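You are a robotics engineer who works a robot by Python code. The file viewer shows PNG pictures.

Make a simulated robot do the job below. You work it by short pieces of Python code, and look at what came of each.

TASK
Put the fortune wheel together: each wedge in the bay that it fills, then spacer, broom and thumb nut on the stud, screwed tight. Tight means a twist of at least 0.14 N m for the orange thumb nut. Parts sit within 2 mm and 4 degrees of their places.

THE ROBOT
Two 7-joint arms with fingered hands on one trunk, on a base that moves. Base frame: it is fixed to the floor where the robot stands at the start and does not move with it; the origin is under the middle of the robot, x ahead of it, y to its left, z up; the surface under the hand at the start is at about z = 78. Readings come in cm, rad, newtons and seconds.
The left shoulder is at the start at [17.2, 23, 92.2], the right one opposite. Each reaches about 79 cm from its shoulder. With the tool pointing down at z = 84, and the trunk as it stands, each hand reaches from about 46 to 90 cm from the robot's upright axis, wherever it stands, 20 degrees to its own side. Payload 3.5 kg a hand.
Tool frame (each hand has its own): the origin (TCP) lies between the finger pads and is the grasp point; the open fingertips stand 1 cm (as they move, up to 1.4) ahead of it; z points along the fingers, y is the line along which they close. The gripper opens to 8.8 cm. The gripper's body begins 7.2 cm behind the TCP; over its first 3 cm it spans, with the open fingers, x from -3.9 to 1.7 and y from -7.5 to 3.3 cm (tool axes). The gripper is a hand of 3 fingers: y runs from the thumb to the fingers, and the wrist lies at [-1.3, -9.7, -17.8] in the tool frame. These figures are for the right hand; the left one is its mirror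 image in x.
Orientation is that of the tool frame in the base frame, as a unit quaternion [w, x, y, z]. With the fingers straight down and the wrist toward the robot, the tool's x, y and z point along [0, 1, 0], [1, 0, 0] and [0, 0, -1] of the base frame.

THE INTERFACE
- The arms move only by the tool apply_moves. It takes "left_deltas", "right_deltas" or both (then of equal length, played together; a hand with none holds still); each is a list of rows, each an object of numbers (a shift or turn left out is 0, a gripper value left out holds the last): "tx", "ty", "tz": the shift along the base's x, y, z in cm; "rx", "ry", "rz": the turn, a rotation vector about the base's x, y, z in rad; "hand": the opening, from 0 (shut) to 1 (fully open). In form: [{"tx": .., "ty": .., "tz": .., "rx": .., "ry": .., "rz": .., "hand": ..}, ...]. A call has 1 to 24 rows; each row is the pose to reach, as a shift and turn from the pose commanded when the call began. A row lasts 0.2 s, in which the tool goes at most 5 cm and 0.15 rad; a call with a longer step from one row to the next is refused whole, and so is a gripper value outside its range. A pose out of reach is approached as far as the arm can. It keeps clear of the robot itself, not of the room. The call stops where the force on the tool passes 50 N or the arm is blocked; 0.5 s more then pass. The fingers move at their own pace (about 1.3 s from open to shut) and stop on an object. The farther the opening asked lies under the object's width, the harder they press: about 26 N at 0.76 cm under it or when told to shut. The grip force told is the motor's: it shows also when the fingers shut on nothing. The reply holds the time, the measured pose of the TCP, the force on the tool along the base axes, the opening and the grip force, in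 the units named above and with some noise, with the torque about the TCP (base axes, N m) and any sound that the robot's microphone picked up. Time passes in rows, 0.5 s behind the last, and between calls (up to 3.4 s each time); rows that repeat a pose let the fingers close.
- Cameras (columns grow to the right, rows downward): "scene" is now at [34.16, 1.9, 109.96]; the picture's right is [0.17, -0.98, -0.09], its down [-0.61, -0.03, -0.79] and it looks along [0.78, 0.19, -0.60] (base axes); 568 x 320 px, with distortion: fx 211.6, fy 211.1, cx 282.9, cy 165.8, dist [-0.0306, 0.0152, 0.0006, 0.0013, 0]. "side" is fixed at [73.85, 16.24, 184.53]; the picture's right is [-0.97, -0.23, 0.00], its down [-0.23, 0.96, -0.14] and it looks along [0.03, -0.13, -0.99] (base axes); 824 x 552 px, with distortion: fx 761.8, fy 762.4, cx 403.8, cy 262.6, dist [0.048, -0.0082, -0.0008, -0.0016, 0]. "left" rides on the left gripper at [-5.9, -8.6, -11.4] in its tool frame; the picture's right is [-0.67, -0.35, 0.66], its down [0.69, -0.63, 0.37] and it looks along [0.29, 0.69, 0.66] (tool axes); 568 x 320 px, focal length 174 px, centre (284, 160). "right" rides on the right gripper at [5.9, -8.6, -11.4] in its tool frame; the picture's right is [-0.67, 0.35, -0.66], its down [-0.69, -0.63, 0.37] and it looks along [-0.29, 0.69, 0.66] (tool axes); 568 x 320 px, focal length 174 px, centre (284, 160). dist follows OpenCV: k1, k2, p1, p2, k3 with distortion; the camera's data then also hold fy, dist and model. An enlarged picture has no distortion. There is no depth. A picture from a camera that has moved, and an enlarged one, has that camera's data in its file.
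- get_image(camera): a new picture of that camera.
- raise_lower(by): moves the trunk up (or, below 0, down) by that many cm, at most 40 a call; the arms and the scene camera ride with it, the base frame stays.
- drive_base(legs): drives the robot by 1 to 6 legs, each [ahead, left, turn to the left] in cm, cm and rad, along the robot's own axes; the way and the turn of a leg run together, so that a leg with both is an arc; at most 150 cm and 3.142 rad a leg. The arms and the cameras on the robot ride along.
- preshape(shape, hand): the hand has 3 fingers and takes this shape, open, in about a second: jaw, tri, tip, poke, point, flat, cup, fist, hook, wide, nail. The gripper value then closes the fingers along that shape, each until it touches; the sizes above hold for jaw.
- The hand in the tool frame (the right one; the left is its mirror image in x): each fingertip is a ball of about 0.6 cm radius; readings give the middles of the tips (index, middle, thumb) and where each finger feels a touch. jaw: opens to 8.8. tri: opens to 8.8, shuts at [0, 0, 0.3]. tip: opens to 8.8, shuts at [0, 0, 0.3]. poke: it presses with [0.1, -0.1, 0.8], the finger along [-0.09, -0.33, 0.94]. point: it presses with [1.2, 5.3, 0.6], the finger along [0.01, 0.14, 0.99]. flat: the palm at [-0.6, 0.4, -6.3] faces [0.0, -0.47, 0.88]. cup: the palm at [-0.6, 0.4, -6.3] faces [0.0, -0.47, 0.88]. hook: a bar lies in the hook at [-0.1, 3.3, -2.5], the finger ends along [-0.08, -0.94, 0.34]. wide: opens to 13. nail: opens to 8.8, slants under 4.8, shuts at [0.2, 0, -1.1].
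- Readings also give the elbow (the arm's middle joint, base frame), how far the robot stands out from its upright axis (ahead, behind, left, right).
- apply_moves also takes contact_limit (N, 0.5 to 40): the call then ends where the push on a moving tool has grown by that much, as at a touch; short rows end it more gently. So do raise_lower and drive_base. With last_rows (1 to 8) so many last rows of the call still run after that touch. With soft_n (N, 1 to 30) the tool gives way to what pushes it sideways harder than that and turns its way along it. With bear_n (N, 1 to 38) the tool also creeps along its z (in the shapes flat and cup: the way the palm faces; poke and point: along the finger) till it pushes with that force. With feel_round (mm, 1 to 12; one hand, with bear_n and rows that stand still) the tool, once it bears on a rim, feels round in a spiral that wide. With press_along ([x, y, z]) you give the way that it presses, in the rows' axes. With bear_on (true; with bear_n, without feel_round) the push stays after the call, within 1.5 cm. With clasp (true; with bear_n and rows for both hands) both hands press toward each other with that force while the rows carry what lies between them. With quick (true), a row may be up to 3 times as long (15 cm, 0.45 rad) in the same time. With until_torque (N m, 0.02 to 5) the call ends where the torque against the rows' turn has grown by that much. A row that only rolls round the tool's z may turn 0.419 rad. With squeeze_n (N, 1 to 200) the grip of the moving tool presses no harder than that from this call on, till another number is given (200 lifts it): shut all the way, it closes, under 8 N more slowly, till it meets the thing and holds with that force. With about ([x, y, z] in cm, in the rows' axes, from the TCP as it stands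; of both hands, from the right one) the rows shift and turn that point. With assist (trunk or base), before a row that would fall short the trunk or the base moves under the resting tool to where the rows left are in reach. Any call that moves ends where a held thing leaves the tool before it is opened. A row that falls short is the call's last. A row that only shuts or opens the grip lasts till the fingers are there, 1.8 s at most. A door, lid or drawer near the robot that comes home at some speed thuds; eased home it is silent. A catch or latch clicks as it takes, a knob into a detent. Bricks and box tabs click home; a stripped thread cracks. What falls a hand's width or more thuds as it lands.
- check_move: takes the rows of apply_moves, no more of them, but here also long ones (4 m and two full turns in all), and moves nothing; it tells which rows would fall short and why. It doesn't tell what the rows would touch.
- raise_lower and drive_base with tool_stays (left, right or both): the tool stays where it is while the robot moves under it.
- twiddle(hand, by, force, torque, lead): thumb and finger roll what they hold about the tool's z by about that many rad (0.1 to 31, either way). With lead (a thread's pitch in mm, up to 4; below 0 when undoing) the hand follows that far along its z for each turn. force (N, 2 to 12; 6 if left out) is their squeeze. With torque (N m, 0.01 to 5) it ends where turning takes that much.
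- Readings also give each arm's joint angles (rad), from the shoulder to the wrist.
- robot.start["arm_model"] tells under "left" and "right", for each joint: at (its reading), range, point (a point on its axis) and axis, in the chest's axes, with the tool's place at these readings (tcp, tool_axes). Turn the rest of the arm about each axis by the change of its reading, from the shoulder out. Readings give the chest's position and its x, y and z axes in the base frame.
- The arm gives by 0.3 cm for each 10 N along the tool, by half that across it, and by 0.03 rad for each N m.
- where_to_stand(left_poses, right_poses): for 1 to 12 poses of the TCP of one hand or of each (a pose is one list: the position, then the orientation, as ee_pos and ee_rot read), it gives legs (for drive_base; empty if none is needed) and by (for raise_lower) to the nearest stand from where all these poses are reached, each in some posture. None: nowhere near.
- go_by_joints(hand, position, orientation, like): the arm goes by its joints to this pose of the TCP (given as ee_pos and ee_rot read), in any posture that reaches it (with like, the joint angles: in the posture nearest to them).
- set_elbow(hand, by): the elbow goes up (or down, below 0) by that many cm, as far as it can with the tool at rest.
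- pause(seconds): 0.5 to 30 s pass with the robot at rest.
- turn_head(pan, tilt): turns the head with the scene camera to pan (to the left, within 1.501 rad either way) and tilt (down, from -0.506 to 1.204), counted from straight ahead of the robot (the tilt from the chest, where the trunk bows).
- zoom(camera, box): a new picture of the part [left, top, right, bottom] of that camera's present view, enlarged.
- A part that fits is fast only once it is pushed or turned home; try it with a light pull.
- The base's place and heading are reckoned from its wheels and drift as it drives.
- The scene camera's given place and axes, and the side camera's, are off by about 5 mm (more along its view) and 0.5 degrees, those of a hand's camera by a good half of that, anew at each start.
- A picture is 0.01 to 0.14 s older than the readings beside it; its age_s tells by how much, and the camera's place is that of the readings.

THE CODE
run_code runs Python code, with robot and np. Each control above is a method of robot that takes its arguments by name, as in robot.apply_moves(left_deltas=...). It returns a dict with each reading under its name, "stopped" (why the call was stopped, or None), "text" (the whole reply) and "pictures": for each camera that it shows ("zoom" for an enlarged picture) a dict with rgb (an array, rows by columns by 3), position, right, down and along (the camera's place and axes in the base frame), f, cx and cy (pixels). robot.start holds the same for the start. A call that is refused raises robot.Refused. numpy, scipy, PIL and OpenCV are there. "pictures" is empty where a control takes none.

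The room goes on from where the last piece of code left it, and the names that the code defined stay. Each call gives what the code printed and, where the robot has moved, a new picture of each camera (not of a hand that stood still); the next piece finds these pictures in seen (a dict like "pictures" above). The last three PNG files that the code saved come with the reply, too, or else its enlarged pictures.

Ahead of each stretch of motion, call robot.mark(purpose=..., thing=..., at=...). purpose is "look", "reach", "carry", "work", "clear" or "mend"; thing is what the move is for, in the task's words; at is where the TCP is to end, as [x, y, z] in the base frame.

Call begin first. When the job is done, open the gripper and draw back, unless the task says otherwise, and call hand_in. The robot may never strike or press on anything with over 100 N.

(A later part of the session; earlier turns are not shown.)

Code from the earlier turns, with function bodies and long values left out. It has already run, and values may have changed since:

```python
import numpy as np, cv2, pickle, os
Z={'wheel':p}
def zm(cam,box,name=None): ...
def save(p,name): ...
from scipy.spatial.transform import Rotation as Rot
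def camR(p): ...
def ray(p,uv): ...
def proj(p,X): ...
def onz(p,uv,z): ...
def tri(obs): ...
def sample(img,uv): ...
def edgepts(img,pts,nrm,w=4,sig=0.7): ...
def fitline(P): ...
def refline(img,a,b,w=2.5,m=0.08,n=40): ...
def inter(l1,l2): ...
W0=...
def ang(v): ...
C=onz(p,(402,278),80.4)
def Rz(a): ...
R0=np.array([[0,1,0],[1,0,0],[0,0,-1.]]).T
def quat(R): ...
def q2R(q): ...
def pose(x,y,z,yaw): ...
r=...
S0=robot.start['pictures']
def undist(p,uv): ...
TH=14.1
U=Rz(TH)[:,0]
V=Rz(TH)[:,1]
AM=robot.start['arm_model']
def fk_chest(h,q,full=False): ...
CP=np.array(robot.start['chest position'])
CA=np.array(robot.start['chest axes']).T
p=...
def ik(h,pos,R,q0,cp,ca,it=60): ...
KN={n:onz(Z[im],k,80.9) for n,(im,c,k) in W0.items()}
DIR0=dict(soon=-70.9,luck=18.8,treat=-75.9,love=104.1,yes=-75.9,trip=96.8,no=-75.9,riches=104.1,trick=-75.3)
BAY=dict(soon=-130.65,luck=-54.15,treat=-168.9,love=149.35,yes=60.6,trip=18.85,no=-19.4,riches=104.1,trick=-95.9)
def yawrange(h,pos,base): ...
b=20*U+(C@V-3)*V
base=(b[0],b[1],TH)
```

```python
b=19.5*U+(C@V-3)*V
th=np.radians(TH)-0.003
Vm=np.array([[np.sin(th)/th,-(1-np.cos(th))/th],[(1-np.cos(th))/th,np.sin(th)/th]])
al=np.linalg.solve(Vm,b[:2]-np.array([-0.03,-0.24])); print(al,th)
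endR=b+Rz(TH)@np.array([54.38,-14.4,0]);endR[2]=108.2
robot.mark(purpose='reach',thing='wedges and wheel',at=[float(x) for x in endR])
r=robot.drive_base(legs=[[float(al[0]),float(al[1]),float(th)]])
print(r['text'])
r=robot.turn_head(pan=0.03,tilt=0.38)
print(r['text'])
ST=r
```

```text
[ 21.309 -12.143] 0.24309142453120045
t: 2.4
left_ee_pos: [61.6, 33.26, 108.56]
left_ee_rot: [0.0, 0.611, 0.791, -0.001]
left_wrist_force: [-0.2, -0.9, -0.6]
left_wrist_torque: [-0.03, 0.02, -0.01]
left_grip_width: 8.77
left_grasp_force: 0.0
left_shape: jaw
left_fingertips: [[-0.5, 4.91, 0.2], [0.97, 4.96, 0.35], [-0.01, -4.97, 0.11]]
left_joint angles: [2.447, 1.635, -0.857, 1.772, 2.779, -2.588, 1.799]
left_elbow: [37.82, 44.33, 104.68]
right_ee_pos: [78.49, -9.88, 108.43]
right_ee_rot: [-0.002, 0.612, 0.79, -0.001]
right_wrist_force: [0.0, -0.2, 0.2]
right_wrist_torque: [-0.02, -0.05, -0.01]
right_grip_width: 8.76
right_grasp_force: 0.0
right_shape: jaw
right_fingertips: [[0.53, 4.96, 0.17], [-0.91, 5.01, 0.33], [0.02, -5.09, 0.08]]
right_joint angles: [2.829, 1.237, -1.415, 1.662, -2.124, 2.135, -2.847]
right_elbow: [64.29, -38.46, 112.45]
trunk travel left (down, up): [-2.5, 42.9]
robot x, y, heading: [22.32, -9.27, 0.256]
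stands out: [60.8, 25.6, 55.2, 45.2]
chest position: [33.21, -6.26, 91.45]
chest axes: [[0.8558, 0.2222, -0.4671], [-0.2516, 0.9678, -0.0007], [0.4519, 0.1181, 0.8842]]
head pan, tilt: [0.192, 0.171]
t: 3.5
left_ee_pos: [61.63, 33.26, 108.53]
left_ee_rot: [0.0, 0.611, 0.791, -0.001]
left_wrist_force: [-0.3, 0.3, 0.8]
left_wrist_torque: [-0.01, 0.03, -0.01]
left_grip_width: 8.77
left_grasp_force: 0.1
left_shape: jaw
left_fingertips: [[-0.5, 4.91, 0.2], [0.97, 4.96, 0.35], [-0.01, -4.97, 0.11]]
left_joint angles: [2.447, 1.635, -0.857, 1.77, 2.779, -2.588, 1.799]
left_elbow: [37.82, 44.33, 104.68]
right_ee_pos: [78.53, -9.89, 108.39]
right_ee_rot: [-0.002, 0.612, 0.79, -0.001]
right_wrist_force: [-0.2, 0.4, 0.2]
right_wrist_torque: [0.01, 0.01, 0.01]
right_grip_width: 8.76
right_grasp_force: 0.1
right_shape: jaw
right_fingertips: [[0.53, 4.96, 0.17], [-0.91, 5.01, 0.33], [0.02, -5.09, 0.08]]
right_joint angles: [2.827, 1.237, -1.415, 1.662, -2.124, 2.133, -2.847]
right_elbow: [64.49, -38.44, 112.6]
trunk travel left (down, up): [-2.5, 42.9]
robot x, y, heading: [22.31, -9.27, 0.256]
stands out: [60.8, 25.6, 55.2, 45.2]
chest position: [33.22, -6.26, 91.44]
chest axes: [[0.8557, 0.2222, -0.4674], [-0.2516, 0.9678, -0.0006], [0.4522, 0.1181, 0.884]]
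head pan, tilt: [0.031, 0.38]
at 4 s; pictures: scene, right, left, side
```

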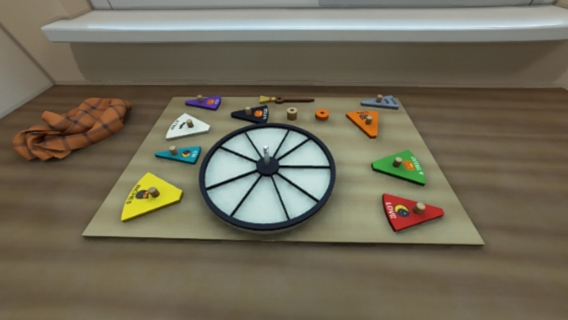

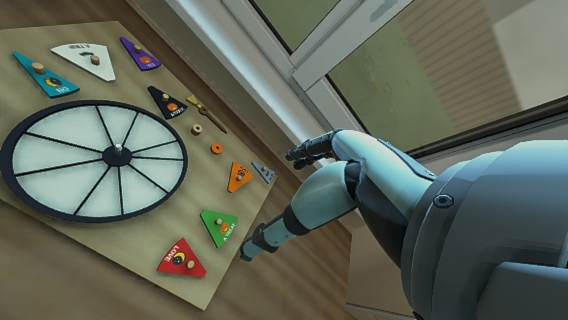

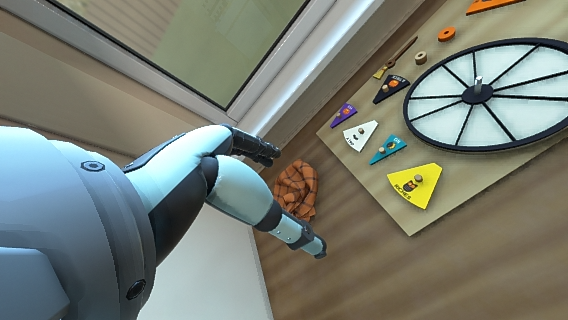

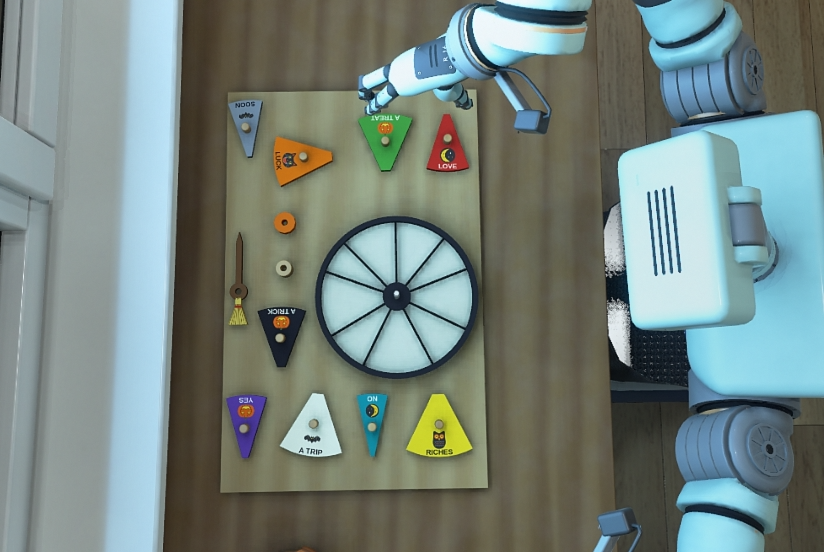

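```python
Z1={}
def zz(cam,box,store=None,name=None):
    p=robot.zoom(camera=cam,box=[int(b) for b in box])['pictures']['zoom']; p['cam']=cam
    if store is not None: store[name]=p
    return p
zz('right',[0,30,170,126],Z1,'r1'); zz('right',[0,95,240,230],Z1,'r2'); zz('right',[135,185,305,281],Z1,'r3');zz('right',[140,85,310,195],Z1,'r4')
zz('left',[320,110,490,215],Z1,'l1'); zz('left',[360,30,568,160],Z1,'l2')
zz('scene',[110,125,290,226],Z1,'s1');zz('scene',[290,135,460,235],Z1,'s2');zz('scene',[160,85,290,160],Z1,'s3');zz('scene',[280,85,410,160],Z1,'s4')
zz('scene',[175,120,365,232],Z1,'s5')
zz('right',[215,120,405,280],Z1,'rf')
zz('side',[345,20,490,125],Z1,'sf')
```

```text
at 4 s; pictures: 046_zoom.png, 047_zoom.png, 048_zoom.png
```

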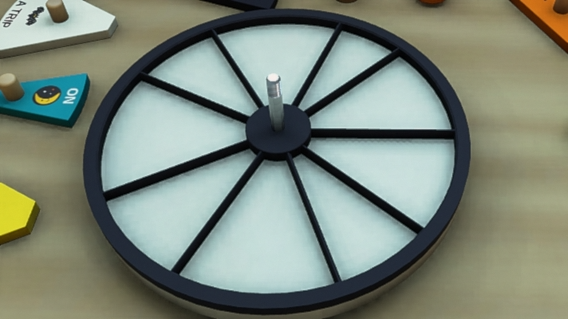

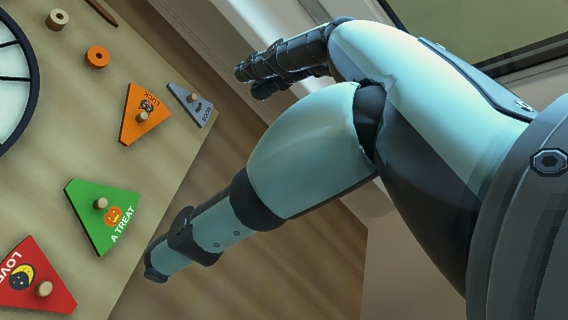

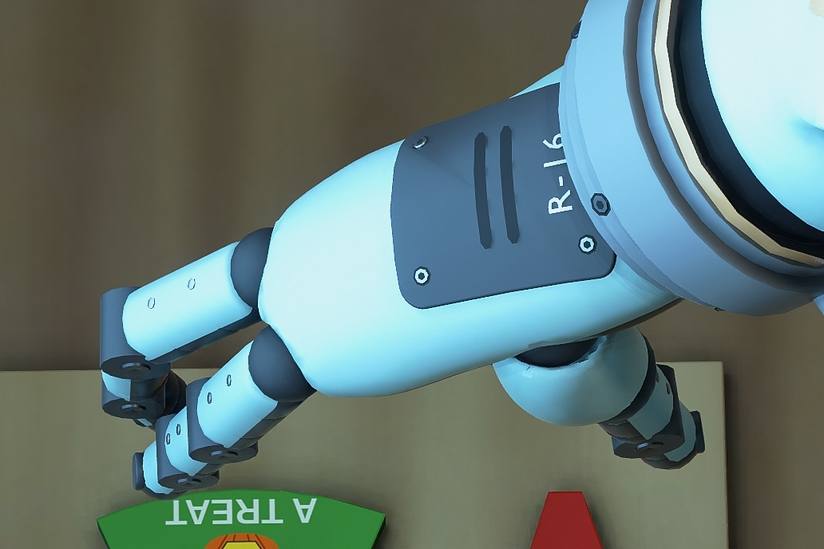

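```python
src=r'''
import numpy as np, cv2
from scipy.spatial.transform import Rotation as Rot
from scipy.ndimage import map_coordinates, gaussian_filter
from PIL import Image
WA=dict(soon=29.5,luck=43.5,treat=47,love=36.5,yes=33,trip=50.5,no=26,riches=54,trick=40)
ORDER=['riches','love','treat','soon','trick','luck','no','trip','yes']
BREL={};SPK=[];_a=-27.
for _n in ORDER:
    SPK.append(_a);BREL[_n]=_a+WA[_n]/2;_a+=WA[_n]
def Rz(a):
    c,s=np.cos(np.radians(a)),np.sin(np.radians(a));return np.array([[c,-s,0],[s,c,0],[0,0,1.]])
def rv(v):
    return cv2.Rodrigues(np.array(v,float))[0]
def camR(p):
    if '_R' not in p:
        M=np.array([p['right'],p['down'],p['along']]).T;u,s,vt=np.linalg.svd(M);p['_R']=u@vt
    return p['_R']
def cpose(P,p):
    c=p['cam'];R=camR(p);o=np.array(p['position'],float)
    o=o+R@np.array([P[c+'_t%d'%i] for i in range(3)]);R=R@rv([P[c+'_r%d'%i] for i in range(3)])
    g=p.get('grp')
    if g is not None and g+'_t0' in P:
        o=o+np.array([P[g+'_t%d'%i] for i in range(3)]);R=rv([P[g+'_r%d'%i] for i in range(3)])@R
    if p.get('old') or c=='side':
        M=Rz(P['dr_a']);c0=np.array([22.,-9,0]);o=M@(o-c0)+c0+np.array([P['dr_x'],P['dr_y'],0]);R=M@R
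    return o,R
def cproj(p,oR,X):
    o,R=oR;c=(np.atleast_2d(X)-o)@R;z=np.maximum(c[:,2],1e-3);x=c[:,0]/z;y=c[:,1]/z
    if 'dist' in p:
        k1,k2,p1,p2,k3=p['dist'];r2=x*x+y*y;k=1+k1*r2+k2*r2*r2
        x,y=x*k+2*p1*x*y+p2*(r2+2*x*x),y*k+p1*(r2+2*y*y)+2*p2*x*y
    return np.stack([p['cx']-.5+p['f']*x,p['cy']-.5+p.get('fy',p['f'])*y],1)
def cray(P,p,uv):
    o,R=cpose(P,p);d=R@np.array([(uv[0]+.5-p['cx'])/p['f'],(uv[1]+.5-p['cy'])/p['f'],1]);return o,d/np.linalg.norm(d)
def conz(P,p,uv,z):
    o,d=cray(P,p,uv);return o+d*(z-o[2])/d[2]
def ctri(P,obs):
    A=np.zeros((3,3));b=np.zeros(3);rs=[cray(P,p,uv) for p,uv in obs]
    for o,d in rs:
        M=np.eye(3)-np.outer(d,d);A+=M;b+=M@o
    X=np.linalg.solve(A,b);return X,np.array([np.linalg.norm(np.cross(X-o,d)) for o,d in rs])
def wedge_outline(P,n):
    a=np.radians(WA[n]/2);h=P['wh'];xi=P[n+'_in'];ro=P['wro'];c,s=np.cos(a),np.sin(a)
    s0=(xi-h*s)/c;s1=np.sqrt(ro*ro-h*h);t=s0+(s1-s0)*np.linspace(.04,.96,18)
    A=np.stack([t*c+h*s,t*s-h*c],1);B=A*[1,-1];yi=s0*s-h*c
    I=np.stack([np.full(4,xi),yi*np.linspace(-.6,.6,4)],1)
    b=(a-h/ro)*np.linspace(-.9,.9,12);O=np.stack([np.cos(b),np.sin(b)],1)
    pts=np.vstack([A,B,I,ro*O]);nr=np.vstack([np.tile([-s,c],(18,1)),np.tile([-s,-c],(18,1)),np.tile([-1,0],(4,1)),O])
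    return pts-[P['wrk'],0],nr
def prism(pts,nr,z0,z1,R,t):
    n=len(pts);T=np.c_[pts,np.full(n,z1)]@R.T+t;B=np.c_[pts,np.full(n,z0)]@R.T+t;N=np.c_[nr,np.zeros(n)]@R.T
    return T,B,N,R[:,2]
def circ(r,n,sg=1):
    b=np.linspace(0,2*np.pi,n,endpoint=False)+.03;O=np.stack([np.cos(b),np.sin(b)],1);return r*O,sg*O
def wpose(P,k):
    R=rv([P.get(k+'_rx',0.),P.get(k+'_ry',0.),0])@Rz(P[k+'_a'])
    return R,np.array([P[k+'_x'],P[k+'_y'],P.get(k+'_z',P['zb']+P['wt'])])
I3=np.eye(3)
def geom(P,key):
    kind=key[0]
    if kind=='w':
        pts,nr=wedge_outline(P,key[1]);R,t=wpose(P,key[2]);return prism(pts,nr,-P['wt'],0,R,t)
    t=np.array([P['cx'],P['cy'],0.])
    if kind=='rim_in': return prism(*circ(P['Ri'],72,-1),P['zf'],P['zr'],I3,t)
    if kind=='rim_out': return prism(*circ(P['Ro'],48),P['zf'],P['zr'],I3,t)
    if kind=='hub': return prism(*circ(P['Rh'],36),P['zf'],P['zh'],I3,t)
    if kind=='spk':
        s=np.linspace(2.8,9.4,10);a=np.radians(np.array(SPK)+P['ca']);d=np.stack([np.cos(a),np.sin(a)],1);n=d[:,::-1]*[-1,1]
        L=(s[None,:,None]*d[:,None,:]).reshape(-1,2);N=np.repeat(n,10,0)
        return prism(np.vstack([L+P['ws']*N,L-P['ws']*N]),np.vstack([N,-N]),P['zf'],P['zs'],I3,t)
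    if kind=='ring':
        k=key[1];sg=key[3];return prism(*circ(P[key[2]],24,sg),-P[key[4]],0,rv([P.get(k+'_rx',0.),P.get(k+'_ry',0.),0]),np.array([P[k+'_x'],P[k+'_y'],P[k+'_z']]))
def axisgeom(P,key):
    if key[0]=='knob':
        R,t=wpose(P,key[2]);return t+np.linspace(.35,1.05,5)[:,None]*R[:,2],P['rk'],R[:,2]
    if key[0]=='stud':
        return np.array([P['cx'],P['cy'],P['zh']])+np.linspace(.4,2.3,10)[:,None]*I3[2],P['rs'],I3[2]
    if key[0]=='cyl':
        k=key[1];R=rv([P.get(k+'_rx',0.),P.get(k+'_ry',0.),0]);return np.array([P[k+'_x'],P[k+'_y'],P[k+'_z']])-np.linspace(.15,.85,8)[:,None]*P[key[3]]*R[:,2],P[key[2]],R[:,2]
AX=('knob','stud','cyl')
def points(P,key,o=None):
    if key[0] in AX:
        A,r,ax=axisgeom(P,key);d=A-o;pp=np.cross(ax,d);pp/=np.linalg.norm(pp,axis=1)[:,None]
        return np.vstack([A+r*pp,A-r*pp])
    T,B,N,up=geom(P,key);return np.vstack([T,B])
def candidates(P,p,key,oR):
    o=oR[0]
    if key[0] in AX:
        A,r,ax=axisgeom(P,key);X=points(P,key,o);tan=np.tile(ax,(len(X),1));d=A[0]-o
        vis=np.full(len(X),np.linalg.norm(np.cross(ax,d))/np.linalg.norm(d)>0.45);return X,tan,vis,np.full(len(X),99.)
    T,B,N,up=geom(P,key);X=np.vstack([T,B]);tan=np.cross(up,N);tan=np.vstack([tan,tan])
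    face=np.sum(N*(o-T),1)>0
    ut,ub,u2=cproj(p,oR,T),cproj(p,oR,B),cproj(p,oR,T+0.01*tan[:len(T)]);d=u2-ut;d/=np.linalg.norm(d,axis=1)[:,None]+1e-12
    sep=np.abs((ub-ut)[:,0]*d[:,1]-(ub-ut)[:,1]*d[:,0])
    dark=key[0] in('rim_in','hub','spk','rim_out') or (key[0]=='w' and key[1]=='trick')
    vt=~face if dark else (~face|(sep>4))
    vb=face&((sep>4)|dark)
    if key[0]=='rim_out' or (key[0]=='ring' and key[3]<0): vb=vb&False
    if key[0]=='w' and key[2].endswith('@bay'): vb=vb&False
    return X,tan,np.r_[vt,vb],np.r_[np.where(face&(not dark),sep,99),np.where(dark,99,sep)]
def associate(P,p,wcm=0.1,wmin=2.5,wmax=14,thr=5.):
    if '_g' not in p: p['_g']=gaussian_filter(p['rgb'].astype(np.float32),(.7,.7,0))
    img=p['_g'];H,W=img.shape[:2];oR=cpose(P,p);out=[]
    for key in p['keys']:
        X,tan,vis,sep=candidates(P,p,key,oR);u=cproj(p,oR,X);d=cproj(p,oR,X+0.01*tan)-u;d/=np.linalg.norm(d,axis=1)[:,None]+1e-12
        nn=d[:,::-1]*[-1,1];dep=(X-oR[0])@oR[1][:,2]
        vis=vis&(dep>3)&(u[:,0]>5)&(u[:,0]<W-6)&(u[:,1]>5)&(u[:,1]<H-6)
        if 'mask' in p and vis.any():
            iu=np.clip(u.round().astype(int),0,[W-1,H-1]);vis&=p['mask'][iu[:,1],iu[:,0]]
        if 'vis' in p: vis&=p['vis'](P,key,X,oR[0])
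        idx=np.nonzero(vis)[0]
        if len(idx)<2: continue
        u=u[idx];nn=nn[idx];d=d[idx];w=np.clip(wcm*p['f']/dep[idx],wmin,wmax);s=np.arange(-w.max()-1.5,w.max()+1.51,.25)
        if wcm<0.16: w=np.minimum(w,np.maximum(sep[idx]*.5,1.5))
        v=0
        for e in(-1.5,0,1.5):
            uv=u[:,None,:]+s[None,:,None]*nn[:,None,:]+e*d[:,None,:]
            v=v+np.stack([map_coordinates(img[...,c],[uv[...,1],uv[...,0]],order=1,mode='nearest') for c in range(3)],-1)/3
        g=np.linalg.norm(np.gradient(v,axis=1),axis=2)*4
        pk=np.zeros_like(g,bool);pk[:,1:-1]=(g[:,1:-1]>=g[:,2:])&(g[:,1:-1]>g[:,:-2])
        sc=g*pk*(np.abs(s)[None]<=w[:,None])*np.exp(-.5*(s[None]/w[:,None])**2);k=sc.argmax(1);ar=np.arange(len(k));gk=g[ar,k]
        ok=(sc[ar,k]>0)&(gk>thr)
        gg=np.maximum(g-0.6*gk[:,None],0)*(np.abs(s[None]-s[k][:,None])<1.6);sm=(gg*s).sum(1)/(gg.sum(1)+1e-9)
        if ok.sum(): out.append((key,idx[ok],(u+sm[:,None]*nn)[ok],nn[ok],np.hypot(0.35,0.012*p['f']/dep[idx][ok])))
    p['_as']=out
def resid_img(P,p,cache):
    oR=cpose(P,p);out=[]
    for key,idx,m,nn,sg in p['_as']:
        if key[0] in AX: X=points(P,key,oR[0])
        else:
            if key not in cache: cache[key]=points(P,key)
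            X=cache[key]
        out.append(np.sum((cproj(p,oR,X[idx])-m)*nn,1)/sg)
    for fn,uv,sg in p.get('pts',[]):
        out.append((cproj(p,oR,fn(P))[0]-np.array(uv))/sg)
    return np.concatenate(out) if out else np.zeros(0)
def solve(P,PR,free,imgs,iters=3,c=1.5,extra=None,down=3.):
    free=list(free)
    def res(Q):
        cache={};return np.concatenate([resid_img(Q,p,cache) for p in imgs])
    def pri(Q):
        r=[(Q[k]-PR[k][0])/PR[k][1] for k in free if k in PR]
        if extra: r=r+list(extra(Q))
        return np.array(r)
    r0=res(P);q0=pri(P);J=np.zeros((len(r0),len(free)));Jq=np.zeros((len(q0),len(free)))
    for j,k in enumerate(free):
        e=1e-5;Q=dict(P);Q[k]+=e;J[:,j]=(res(Q)-r0)/e;Jq[:,j]=(pri(Q)-q0)/e
    dx=np.zeros(len(free))
    for it in range(iters*4):
        r=r0+J@dx;w=1/(1+(r/c)**2)/down**2
        H=J.T@(J*w[:,None])+Jq.T@Jq+1e-4*np.eye(len(free));dx=-np.linalg.solve(H,J.T@(w*r0)+Jq.T@q0)
    for j,k in enumerate(free): P[k]+=dx[j]
    return dict(zip(free,np.sqrt(np.diag(np.linalg.inv(H))))),res(P)
def overlay(P,p,name=None,scale=1):
    im=p['rgb'].copy()
    if scale!=1: im=cv2.resize(im,None,fx=scale,fy=scale,interpolation=cv2.INTER_CUBIC)
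    oR=cpose(P,p)
    for key in p['keys']:
        X,tan,vis,sep=candidates(P,p,key,oR)
        for u in cproj(p,oR,X[vis]) if vis.any() else []:
            if np.abs(u).max()<3000: cv2.circle(im,tuple(int(x) for x in ((u+.5)*scale-.5)*16),16,(255,0,255),-1,cv2.LINE_AA,4)
    if name: Image.fromarray(im).save(name)
    return im
'''
open('fit.py','w').write(src); exec(src)
P=dict(wh=.215,wro=10.17,wrk=5.97,wt=.8,rk=.6,zb=78.6,cx=77.,cy=7.3,ca=104.1,Ri=10.3,Ro=11.1,Rh=1.9,zf=79.8,zr=80.5,zh=80.5,zs=80.4,ws=.15,rs=.38,dr_x=0.,dr_y=0.,dr_a=0.)
PR=dict(dr_x=(0,1.),dr_y=(0,1.),dr_a=(0,1.),zb=(78.6,1))
for c,(st,sr) in dict(side=(.5,.5),scene=(.5,.5),left=(.3,.3),right=(.3,.3)).items():
    for i in range(3):
        P[c+'_t%d'%i]=0.;P[c+'_r%d'%i]=0.;PR[c+'_t%d'%i]=(0,st*(2 if i==2 and c in('side','scene') else 1));PR[c+'_r%d'%i]=(0,np.radians(sr))
for n in WA:
    P[n+'_in']=2.07;P[n+'_x'],P[n+'_y']=KN[n][:2];P[n+'_a']=DIR0[n]
for k,p in Z.items():
    p['cam']={'sc':'scene','sd':'side','wh':'side','r_':'right','l_':'left'}[k[:2]];p['old']=True
WK=[('w',n,n) for n in WA]+[('knob',n,n) for n in WA]
HK=[('rim_in',),('rim_out',),('hub',),('spk',),('stud',)]
for p in list(Z.values())+list(Z1.values()): p['keys']=WK+HK
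def sheet(ims,name,cols=2):
    h=max(i.shape[0] for i in ims);w=max(i.shape[1] for i in ims);rows=(len(ims)+cols-1)//cols
    S=np.zeros((rows*h,cols*w,3),np.uint8)
    for k,i in enumerate(ims): S[(k//cols)*h:(k//cols)*h+i.shape[0],(k%cols)*w:(k%cols)*w+i.shape[1]]=i
    Image.fromarray(S).save(name)
sheet([Z1[k]['rgb'] for k in['r1','r2','r3','r4','l1','l2']],'a.png')
sheet([Z1[k]['rgb'] for k in['s1','s2','s3','s4']],'b.png')
```

```text
at 4 s; pictures: a.png, b.png
```

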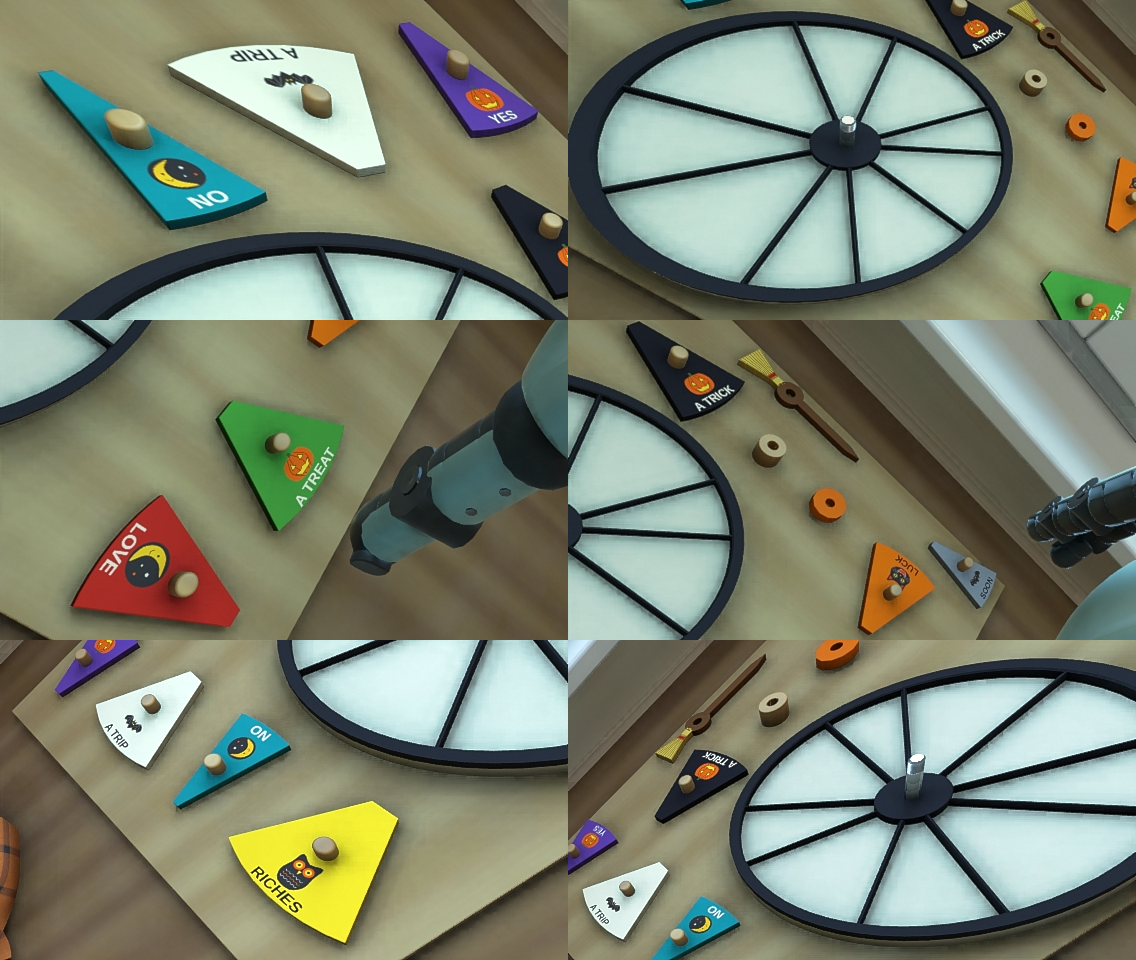

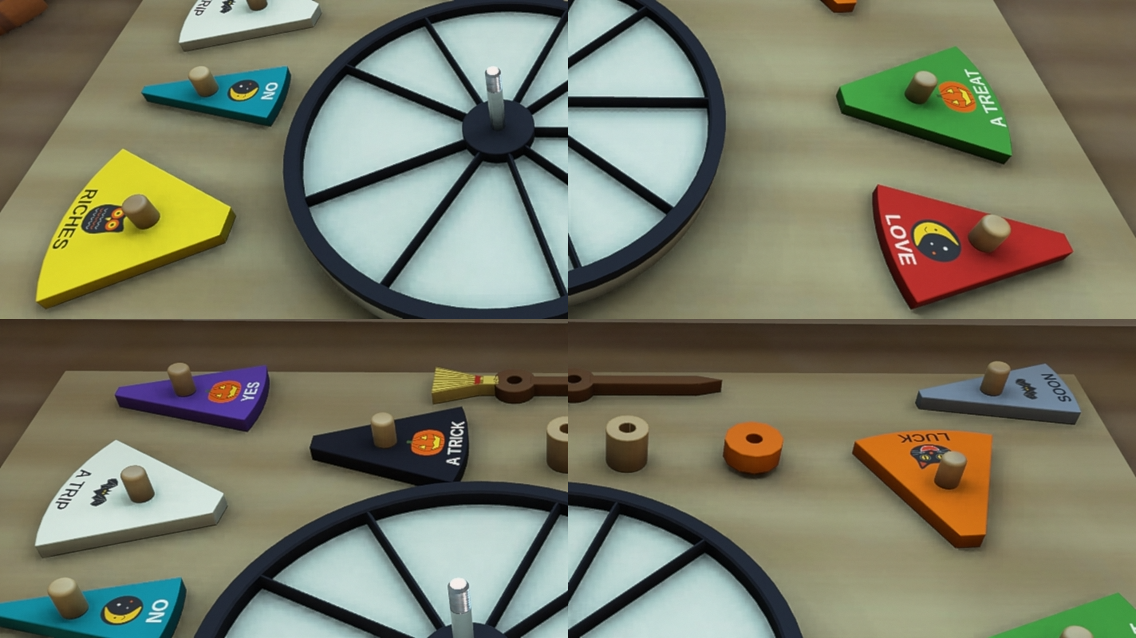

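```python
P['hk']=1.5;P['zst']=84.8
def lm(n):
    if n=='stud': return lambda P: np.array([P['cx'],P['cy'],P['zst']])
    def f(P):
        R,t=wpose(P,n);return t+R[:,2]*P['hk']
    return f
L1=dict(r1=dict(no=(123,120),trip=(314,94),yes=(456,57),trick=(549,221)),r2=dict(stud=(280,121),treat=(515,298)),r3=dict(treat=(280,120),love=(184,263)),r4=dict(trick=(109,33),luck=(328,270),soon=(399,242)),
l1=dict(riches=(323,207),no=(212,121),trip=(149,61),yes=(81,15)),l2=dict(stud=(348,118),trick=(117,141),trip=(57,246),no=(109,296)),
s1=dict(riches=(135,204),no=(199,74),stud=(493,71)),s2=dict(treat=(357,79),love=(428,224)),s3=dict(yes=(178,49),trip=(132,153),trick=(382,99),no=(63,267),stud=(458,264)),s4=dict(soon=(430,47),luck=(386,139)))
L0=dict(sc_left=dict(riches=(210,217),no=(227,139),trip=(248,84),yes=(254,34),trick=(388,42),stud=(473,88)),sc_right=dict(love=(366,229),treat=(290,152),luck=(196,82),soon=(210,36)),
r_all=dict(riches=(123,78),no=(188,49),trip=(236,34),yes=(273,14),trick=(331,86),love=(427,280),treat=(442,241),luck=(449,192),soon=(473,183)),
l_all=dict(riches=(216,264),no=(168,244),trip=(137,231),yes=(108,214),trick=(160,166),luck=(263,36),treat=(349,10)),sd_hub=dict(stud=(405,257)),r_hub=dict(stud=(271,135)),sc_hub=dict(stud=(263,68)))
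for n,(im,c,k) in W0.items(): L0.setdefault(im,{})[n]=k
for D,L in((Z,L0),(Z1,L1)):
    for k,d in L.items(): D[k]['pts']=[(lm(n),uv,0.5) for n,uv in d.items()]
IM=[p for k,p in Z.items() if k not in('sc_under','sd_base','l_under')]+[p for k,p in Z1.items() if k not in('sf',)]
for p in IM: p['_as']=[]
CAMP=[c+s+str(i) for c in('side','scene','left','right') for s in('_t','_r') for i in range(3)]+['dr_x','dr_y','dr_a']
for it in range(4):
    sd,r=solve(P,PR,CAMP+[n+s for n in WA for s in('_x','_y')]+['cx','cy','zst','zb'],IM,c=6 if it<2 else 3)
    print(np.median(np.abs(r))*.5,np.abs(r).max()*.5)
print({k:(round(P[k],3),round(sd[k],3)) for k in sd})
for k in('zf','zr','zh','zs'): P[k]+=P['zb']-78.6
sheet([overlay(P,Z1[k]) for k in['r1','r2','s1','l2']]+[overlay(P,Z[k]) for k in['sc_hub','r_hub']],'a.png')
```

```text
0.5176335233363574 3.2253624981985354
0.4511038894492003 3.1002863420881113
0.4094285426604074 3.1073587412280688
0.40938669835276187 3.107444700259691
{'side_t0': (np.float64(-0.108), np.float64(0.42)), 'side_t1': (np.float64(0.016), np.float64(0.387)), 'side_t2': (np.float64(0.026), np.float64(0.54)), 'side_r0': (np.float64(-0.003), np.float64(0.004)), 'side_r1': (np.float64(-0.0), np.float64(0.005)), 'side_r2': (np.float64(-0.0), np.float64(0.004)), 'scene_t0': (np.float64(0.937), np.float64(0.223)), 'scene_t1': (np.float64(-0.181), np.float64(0.242)), 'scene_t2': (np.float64(1.371), np.float64(0.194)), 'scene_r0': (np.float64(0.003), np.float64(0.002)), 'scene_r1': (np.float64(0.002), np.float64(0.003)), 'scene_r2': (np.float64(0.001), np.float64(0.002)), 'left_t0': (np.float64(0.125), np.float64(0.238)), 'left_t1': (np.float64(0.085), np.float64(0.231)), 'left_t2': (np.float64(0.03), np.float64(0.197)), 'left_r0': (np.float64(-0.003), np.float64(0.004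)), 'left_r1': (np.float64(0.0), np.float64(0.004)), 'left_r2': (np.float64(0.002), np.float64(0.004)), 'right_t0': (np.float64(-0.17), np.float64(0.23)), 'right_t1': (np.float64(-0.224), np.float64(0.207)), 'right_t2': (np.float64(-0.059), np.float64(0.193)), 'right_r0': (np.float64(-0.002), np.float64(0.003)), 'right_r1': (np.float64(-0.002), np.float64(0.003)), 'right_r2': (np.float64(-0.0), np.float64(0.003)), 'dr_x': (np.float64(-0.094), np.float64(0.188)), 'dr_y': (np.float64(0.067), np.float64(0.157)), 'dr_a': (np.float64(0.42), np.float64(0.13)), 'soon_x': (np.float64(103.04), np.float64(0.447)), 'soon_y': (np.float64(-10.186), np.float64(0.276)), 'luck_x': (np.float64(94.125), np.float64(0.373)), 'luck_y': (np.float64(-8.032), np.float64(0.253)), 'treat_x': (np.float64(83.538), np.float64(0.298)), 'treat_y': (np.float64(-12.943), np.float64(0.263)), 'love_x': (np.float64(75.141), np.float64(0.249)), 'love_y': (np.float64(-15.352), np.float64(0.27)), 'yes_x': (np.float64(92.33), np.float64(0.363)), 'yes_y': (np.float64(29.839), np.float64(0.299)), 'trip_x': (np.float64(83.546), np.float64(0.299)), 'trip_y': (np.float64(27.077), np.float64(0.276)), 'no_x': (np.float64(75.833), np.float64(0.253)), 'no_y': (np.float64(25.645), np.float64(0.263)), 'riches_x': (np.float64(67.229), np.float64(0.215)), 'riches_y': (np.float64(23.205), np.float64(0.248)), 'trick_x': (np.float64(90.8), np.float64(0.345)), 'trick_y': (np.float64(17.155), np.float64(0.236)), 'cx': (np.float64(76.822), np.float64(0.243)), 'cy': (np.float64(7.873), np.float64(0.202)), 'zst': (np.float64(84.785), np.float64(0.355)), 'zb': (np.float64(78.623), np.float64(0.384))}
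at 4 s; pictures: a.png
```

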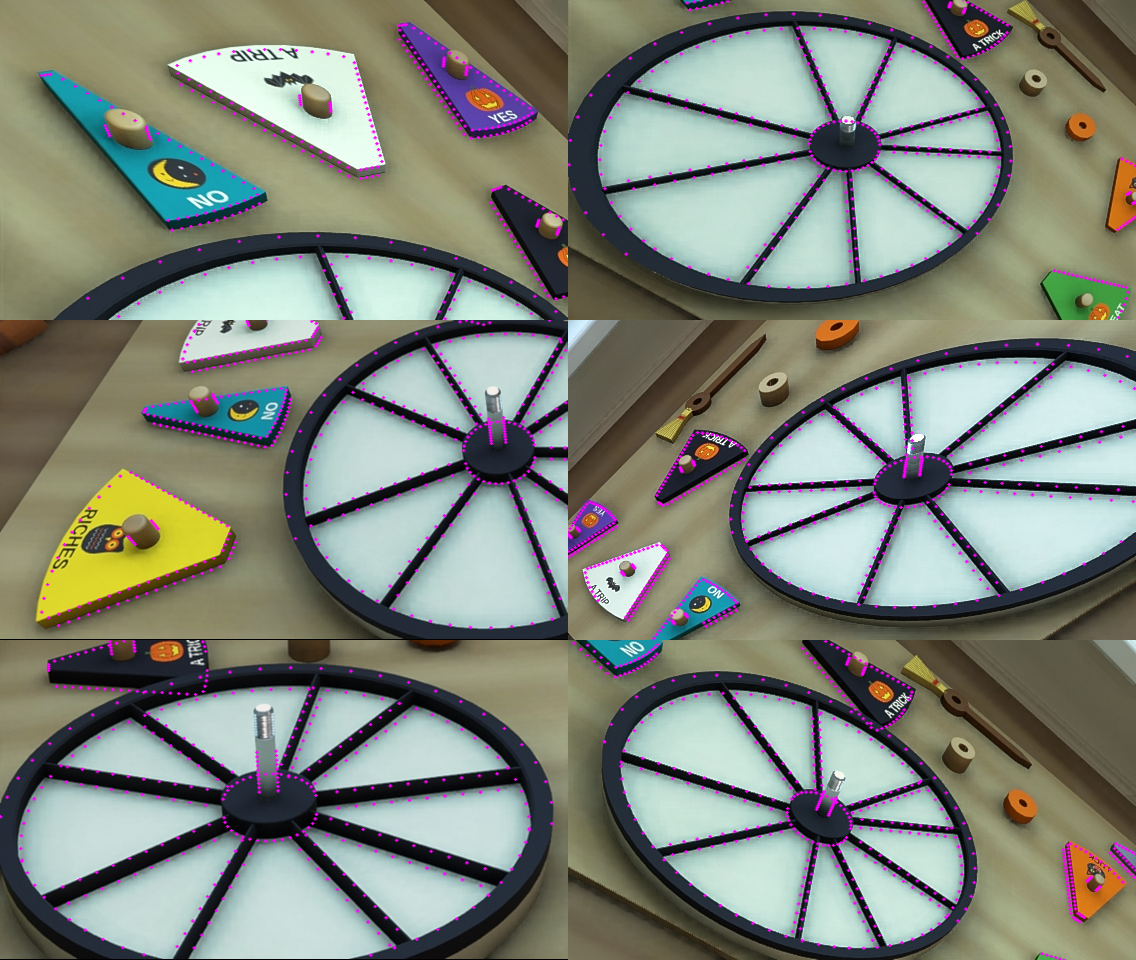

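```python
import time
for p in IM: p['pts']=[(f,uv,1.0) for f,uv,s in p.get('pts',[])]
for k in('zf','zr','zh','zs'): P[k]+=0.15
P['zb']+=0.15;P['hk']=1.35
for n in WA:P[n+'_a']+=0.4
P['ca']+=0.4
SHP=['wh','wro','wrk','wt','rk','zb','hk','zst','cx','cy','ca','Ri','Ro','Rh','zf','zr','zh','zs','ws','rs']+[n+'_in' for n in WA]
POS=[n+s for n in WA for s in('_x','_y','_a')]
t0=time.time()
for w in(0.3,0.2,0.15,0.1,0.08):
    for p in IM: associate(P,p,w)
    sd,r=solve(P,PR,CAMP+SHP+POS,IM,c=2 if w>.12 else 1.2)
    print(w,len(r),np.median(np.abs(r)),time.time()-t0)
def show(keys,sd=None): print(' '.join('%s=%.3f'%(k,P[k])+('(%.3f)'%sd[k] if sd and k in sd else '') for k in keys))
show(CAMP,sd);show(SHP,sd);show(POS,sd)
sheet([overlay(P,Z1[k]) for k in['r1','r2','s1','l2']]+[overlay(P,Z[k]) for k in['sc_hub','r_hub']],'a.png')
sheet([overlay(P,Z[k]) for k in['wheel','sd_a','sd_d','sd_hub']],'b.png')
```

```text
0.3 9832 0.4088485921843241 6.042612314224243
0.2 9724 0.3886069430299294 12.490254402160645
0.15 9719 0.382303483816506 19.30898690223694
0.1 9716 0.3661699113030622 26.169480323791504
0.08 9712 0.3655802282542926 31.91920518875122
side_t0=-0.278(0.302) side_t1=0.133(0.200) side_t2=-0.231(0.399) side_r0=0.000(0.001) side_r1=0.001(0.002) side_r2=0.004(0.001) scene_t0=0.908(0.149) scene_t1=-0.196(0.121) scene_t2=1.366(0.081) scene_r0=0.003(0.000) scene_r1=0.007(0.001) scene_r2=0.003(0.001) left_t0=0.201(0.155) left_t1=0.018(0.184) left_t2=0.146(0.106) left_r0=-0.002(0.001) left_r1=0.000(0.001) left_r2=0.006(0.001) right_t0=-0.190(0.195) right_t1=-0.291(0.079) right_t2=-0.071(0.083) right_r0=-0.007(0.001) right_r1=-0.000(0.001) right_r2=-0.000(0.001) dr_x=-0.125(0.133) dr_y=0.157(0.032) dr_a=0.426(0.015)
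wh=0.225(0.009) wro=10.373(0.065) wrk=6.045(0.044) wt=0.777(0.007) rk=0.588(0.005) zb=78.658(0.246) hk=1.351(0.046) zst=84.721(0.230) cx=76.887(0.188) cy=7.797(0.147) ca=104.536(0.044) Ri=10.395(0.060) Ro=11.191(0.065) Rh=1.937(0.012) zf=79.878(0.240) zr=80.618(0.236) zh=80.654(0.236) zs=80.400(0.237) ws=0.137(0.002) rs=0.393(0.006) soon_in=2.110(0.035) luck_in=2.105(0.034) treat_in=2.106(0.032) love_in=2.104(0.034) yes_in=2.119(0.035) trip_in=2.092(0.032) no_in=2.113(0.034) riches_in=2.105(0.032) trick_in=2.114(0.032)
soon_x=103.162(0.328) soon_y=-10.488(0.143) soon_a=-70.825(0.141) luck_x=94.234(0.278) luck_y=-8.286(0.137) luck_a=19.018(0.123) treat_x=83.588(0.222) treat_y=-13.185(0.143) treat_a=-75.752(0.149) love_x=75.109(0.180) love_y=-15.541(0.147) love_a=104.242(0.116) yes_x=92.570(0.270) yes_y=29.726(0.236) yes_a=-75.739(0.124) trip_x=83.729(0.223) trip_y=27.020(0.222) trip_a=96.953(0.125) no_x=75.998(0.185) no_y=25.617(0.215) no_a=-75.763(0.127) riches_x=67.340(0.146) riches_y=23.207(0.204) riches_a=104.257(0.136) trick_x=90.996(0.261) trick_y=17.016(0.180) trick_a=-75.770(0.113)
at 4 s; pictures: a.png, b.png
```

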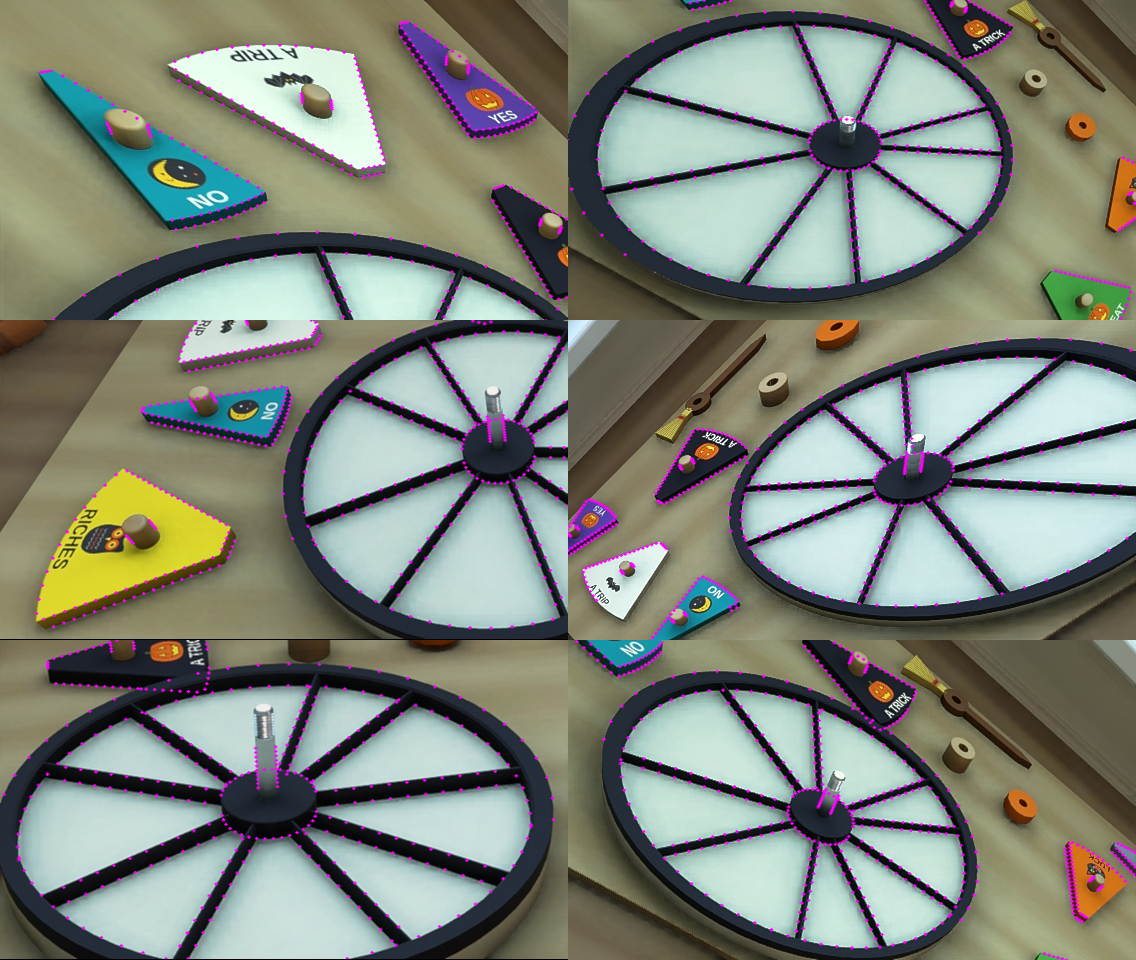

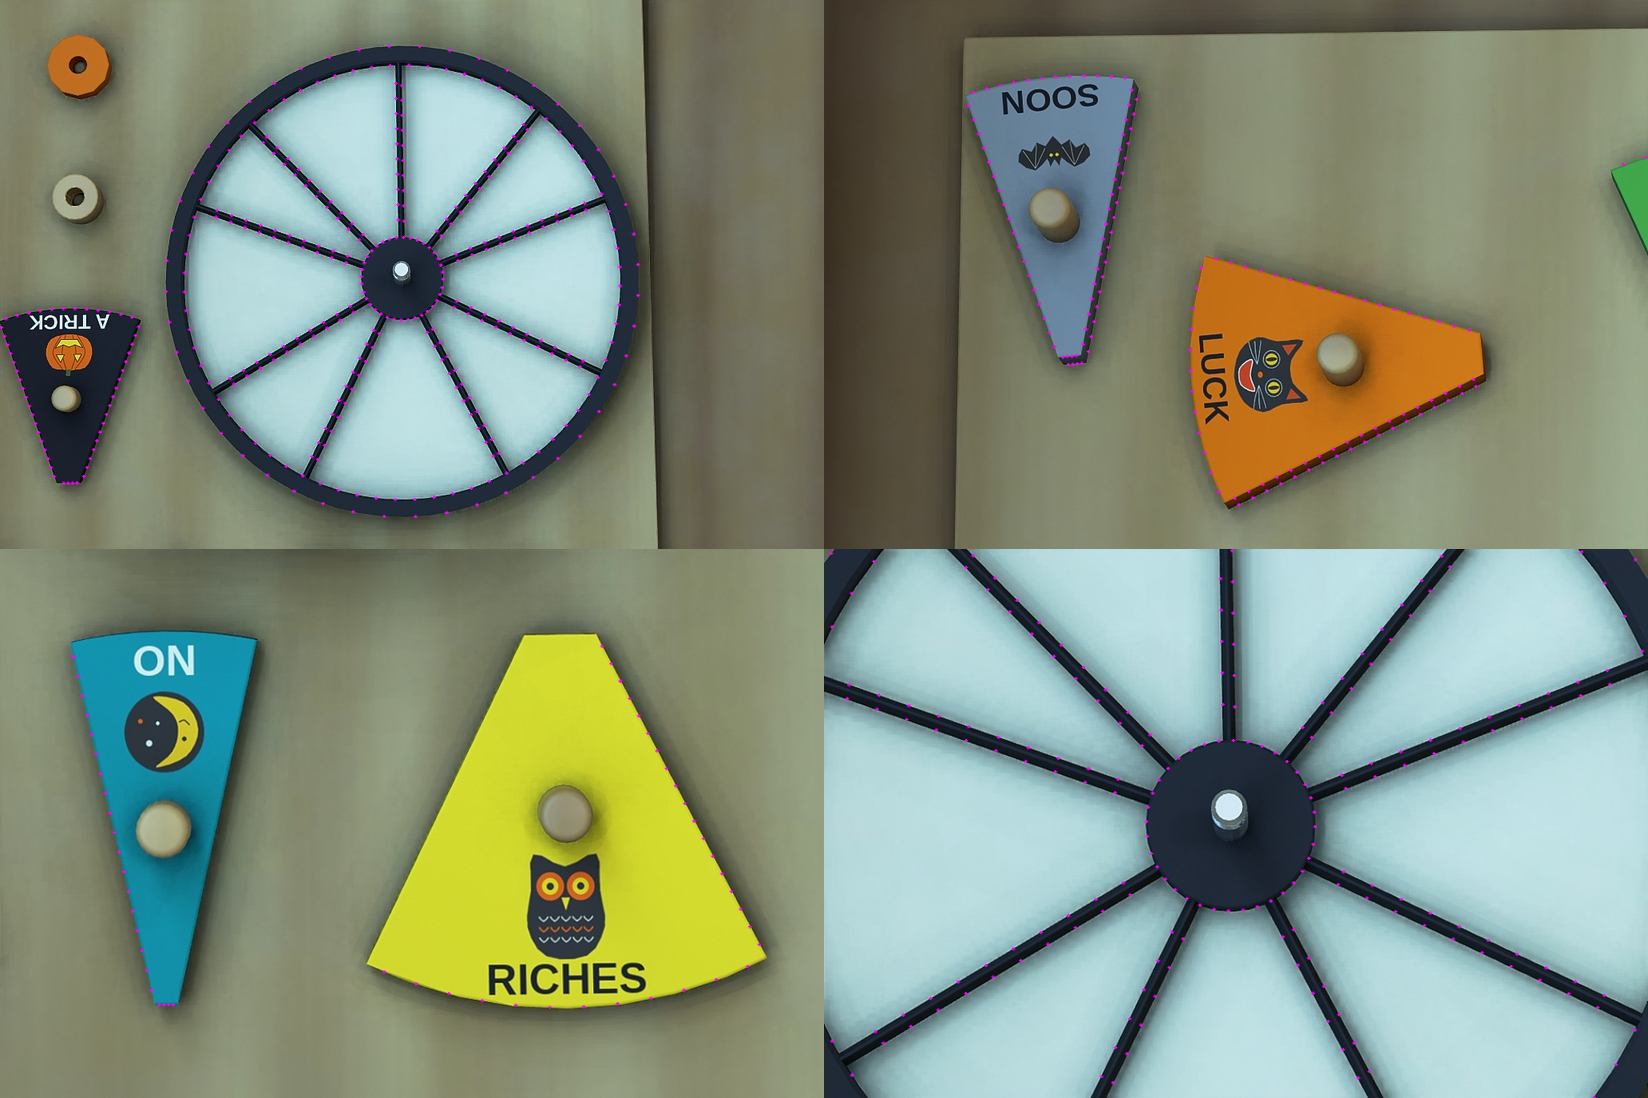

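```python
from scipy.interpolate import PchipInterpolator
LOG=[]
def upd(r):
    global ST
    if 'left_ee_pos' in r: ST=r;LOG.append({k:v for k,v in r.items() if k!='pictures'})
    return r
def cur(h): return np.array(ST[h+'_ee_pos']),q2R(ST[h+'_ee_rot'])
def yawof(R): return np.degrees(np.arctan2(R[1,1],R[0,1]))
def brief(h,r=None):
    r=r or ST;p=np.array(r[h+'_ee_pos']);R=q2R(r[h+'_ee_rot'])
    print(h,'t',r['t'],'stop',r['stopped'],'pos',p,'yaw %.2f'%yawof(R),'z',R[:,2],'F',r[h+'_wrist_force'],'T',r[h+'_wrist_torque'],'w',r[h+'_grip_width'],'gf',r[h+'_grasp_force'],'tips',r[h+'_fingertips'])
    ex=[l for l in r['text'].split('\n') if not any(l.startswith(s) for s in('t:','left_ee','right_ee','left_wrist_force:','right_wrist_force:','left_wrist_torque:','right_wrist_torque:','left_gr','right_gr','left_shape','right_shape','left_fingertips:','right_fingertips:','left_joint','right_joint','left_elbow','right_elbow','trunk','robot x','stands out','chest','head pan'))]
    if ex: print('   ',' | '.join(ex))
def plan(h,wps,yaw=None,Rend=None,hand=None,hand0=None,v=3.5,w=0.13,turn=(0.,1.),hwin=(0.,0.7),rad=2.0,start=None,nmin=2):
    p0,Rs=start or cur(h); pts=[p0]+[np.array(x,float) for x in wps]
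    Q=[pts[0]]
    for i in range(1,len(pts)-1):
        a,b,c=pts[i-1],pts[i],pts[i+1];la,lc=np.linalg.norm(b-a),np.linalg.norm(c-b)
        A=b+(a-b)*min(rad/la,.5);Cc=b+(c-b)*min(rad/lc,.5)
        for t in np.linspace(0,1,9): Q.append((1-t)**2*A+2*t*(1-t)*b+t*t*Cc)
    Q.append(pts[-1]);Q=np.array(Q);s=np.r_[0,np.cumsum(np.linalg.norm(np.diff(Q,axis=0),axis=1)+1e-9)];L=s[-1]
    if Rend is None: Rend=Rs if yaw is None else Rz(yaw)@R0
    rvv=Rot.from_matrix(Rend@Rs.T).as_rotvec()
    ss=np.linspace(0,1,400); f=np.clip((ss-turn[0])/(turn[1]-turn[0]),0,1)
    dt=np.maximum(np.diff(ss)*L/v,np.diff(f)*np.linalg.norm(rvv)/w)+1e-9;T=np.r_[0,np.cumsum(dt)]
    n=max(nmin,int(np.ceil(T[-1]+2)));n=n if n>24 and T[-1]>22.5 else min(n,24)
    sp=np.minimum(1,np.minimum((np.arange(n)+1)/2.2,(n-np.arange(n))/2.8));tt=np.cumsum(sp)/sp.sum()*T[-1]
    si=np.interp(tt,T,ss);rows=[]
    if hand is not None and hand0 is None: hand0=HV[h]
    for k,x in enumerate(si):
        d=np.array([np.interp(x*L,s,Q[:,j]) for j in range(3)])-p0;r=rvv*np.interp(x,ss,f)
        row=dict(tx=d[0],ty=d[1],tz=d[2],rx=r[0],ry=r[1],rz=r[2])
        if hand is not None: row['hand']=hand if (k+1)/n>=hwin[0] else hand0
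        rows.append({a:round(float(b),4) for a,b in row.items()})
    return rows
HV=dict(left=1.,right=1.)
def run(h,rows,quiet=False,**kw):
    r=upd(robot.apply_moves(**{h+'_deltas':rows},**kw))
    for x in rows:
        if 'hand' in x: HV[h]=x['hand']
    if not quiet: brief(h)
    return r
def chk(h,rows): print(robot.check_move(**{h+'_deltas':rows})['text'])
def mark(p,t,at): robot.mark(purpose=p,thing=t,at=[round(float(x),1) for x in at])
NAME=dict(riches='yellow wedge RICHES',no='teal wedge NO',trip='white wedge A TRIP',yes='purple wedge YES',trick='black wedge A TRICK',love='red wedge LOVE',treat='green wedge A TREAT',luck='orange wedge LUCK',soon='grey wedge SOON')
def knob(n): return wpose(P,n)[1]
def gpos(h,n,yaw,dz):
    off=np.array([0.2 if h=='left' else -0.2,0,0])
    return knob(n)-Rz(yaw)@R0@off+[0,0,dz]
g=gpos('left','riches',-15,1.15)
rows=plan('left',[g+[0,0,12],g+[0,0,4]],yaw=-15,hand=0.36,rad=6)
print(len(rows));chk('left',rows)
```

```text
10
every row is in reach
left fingertips at the last pose, as now bent (base frame): [[71.8, 21.1, 84.6], [72.3, 22.5, 84.5], [62.4, 24.2, 84.7]]
at 4 s; pictures: scene, side
```

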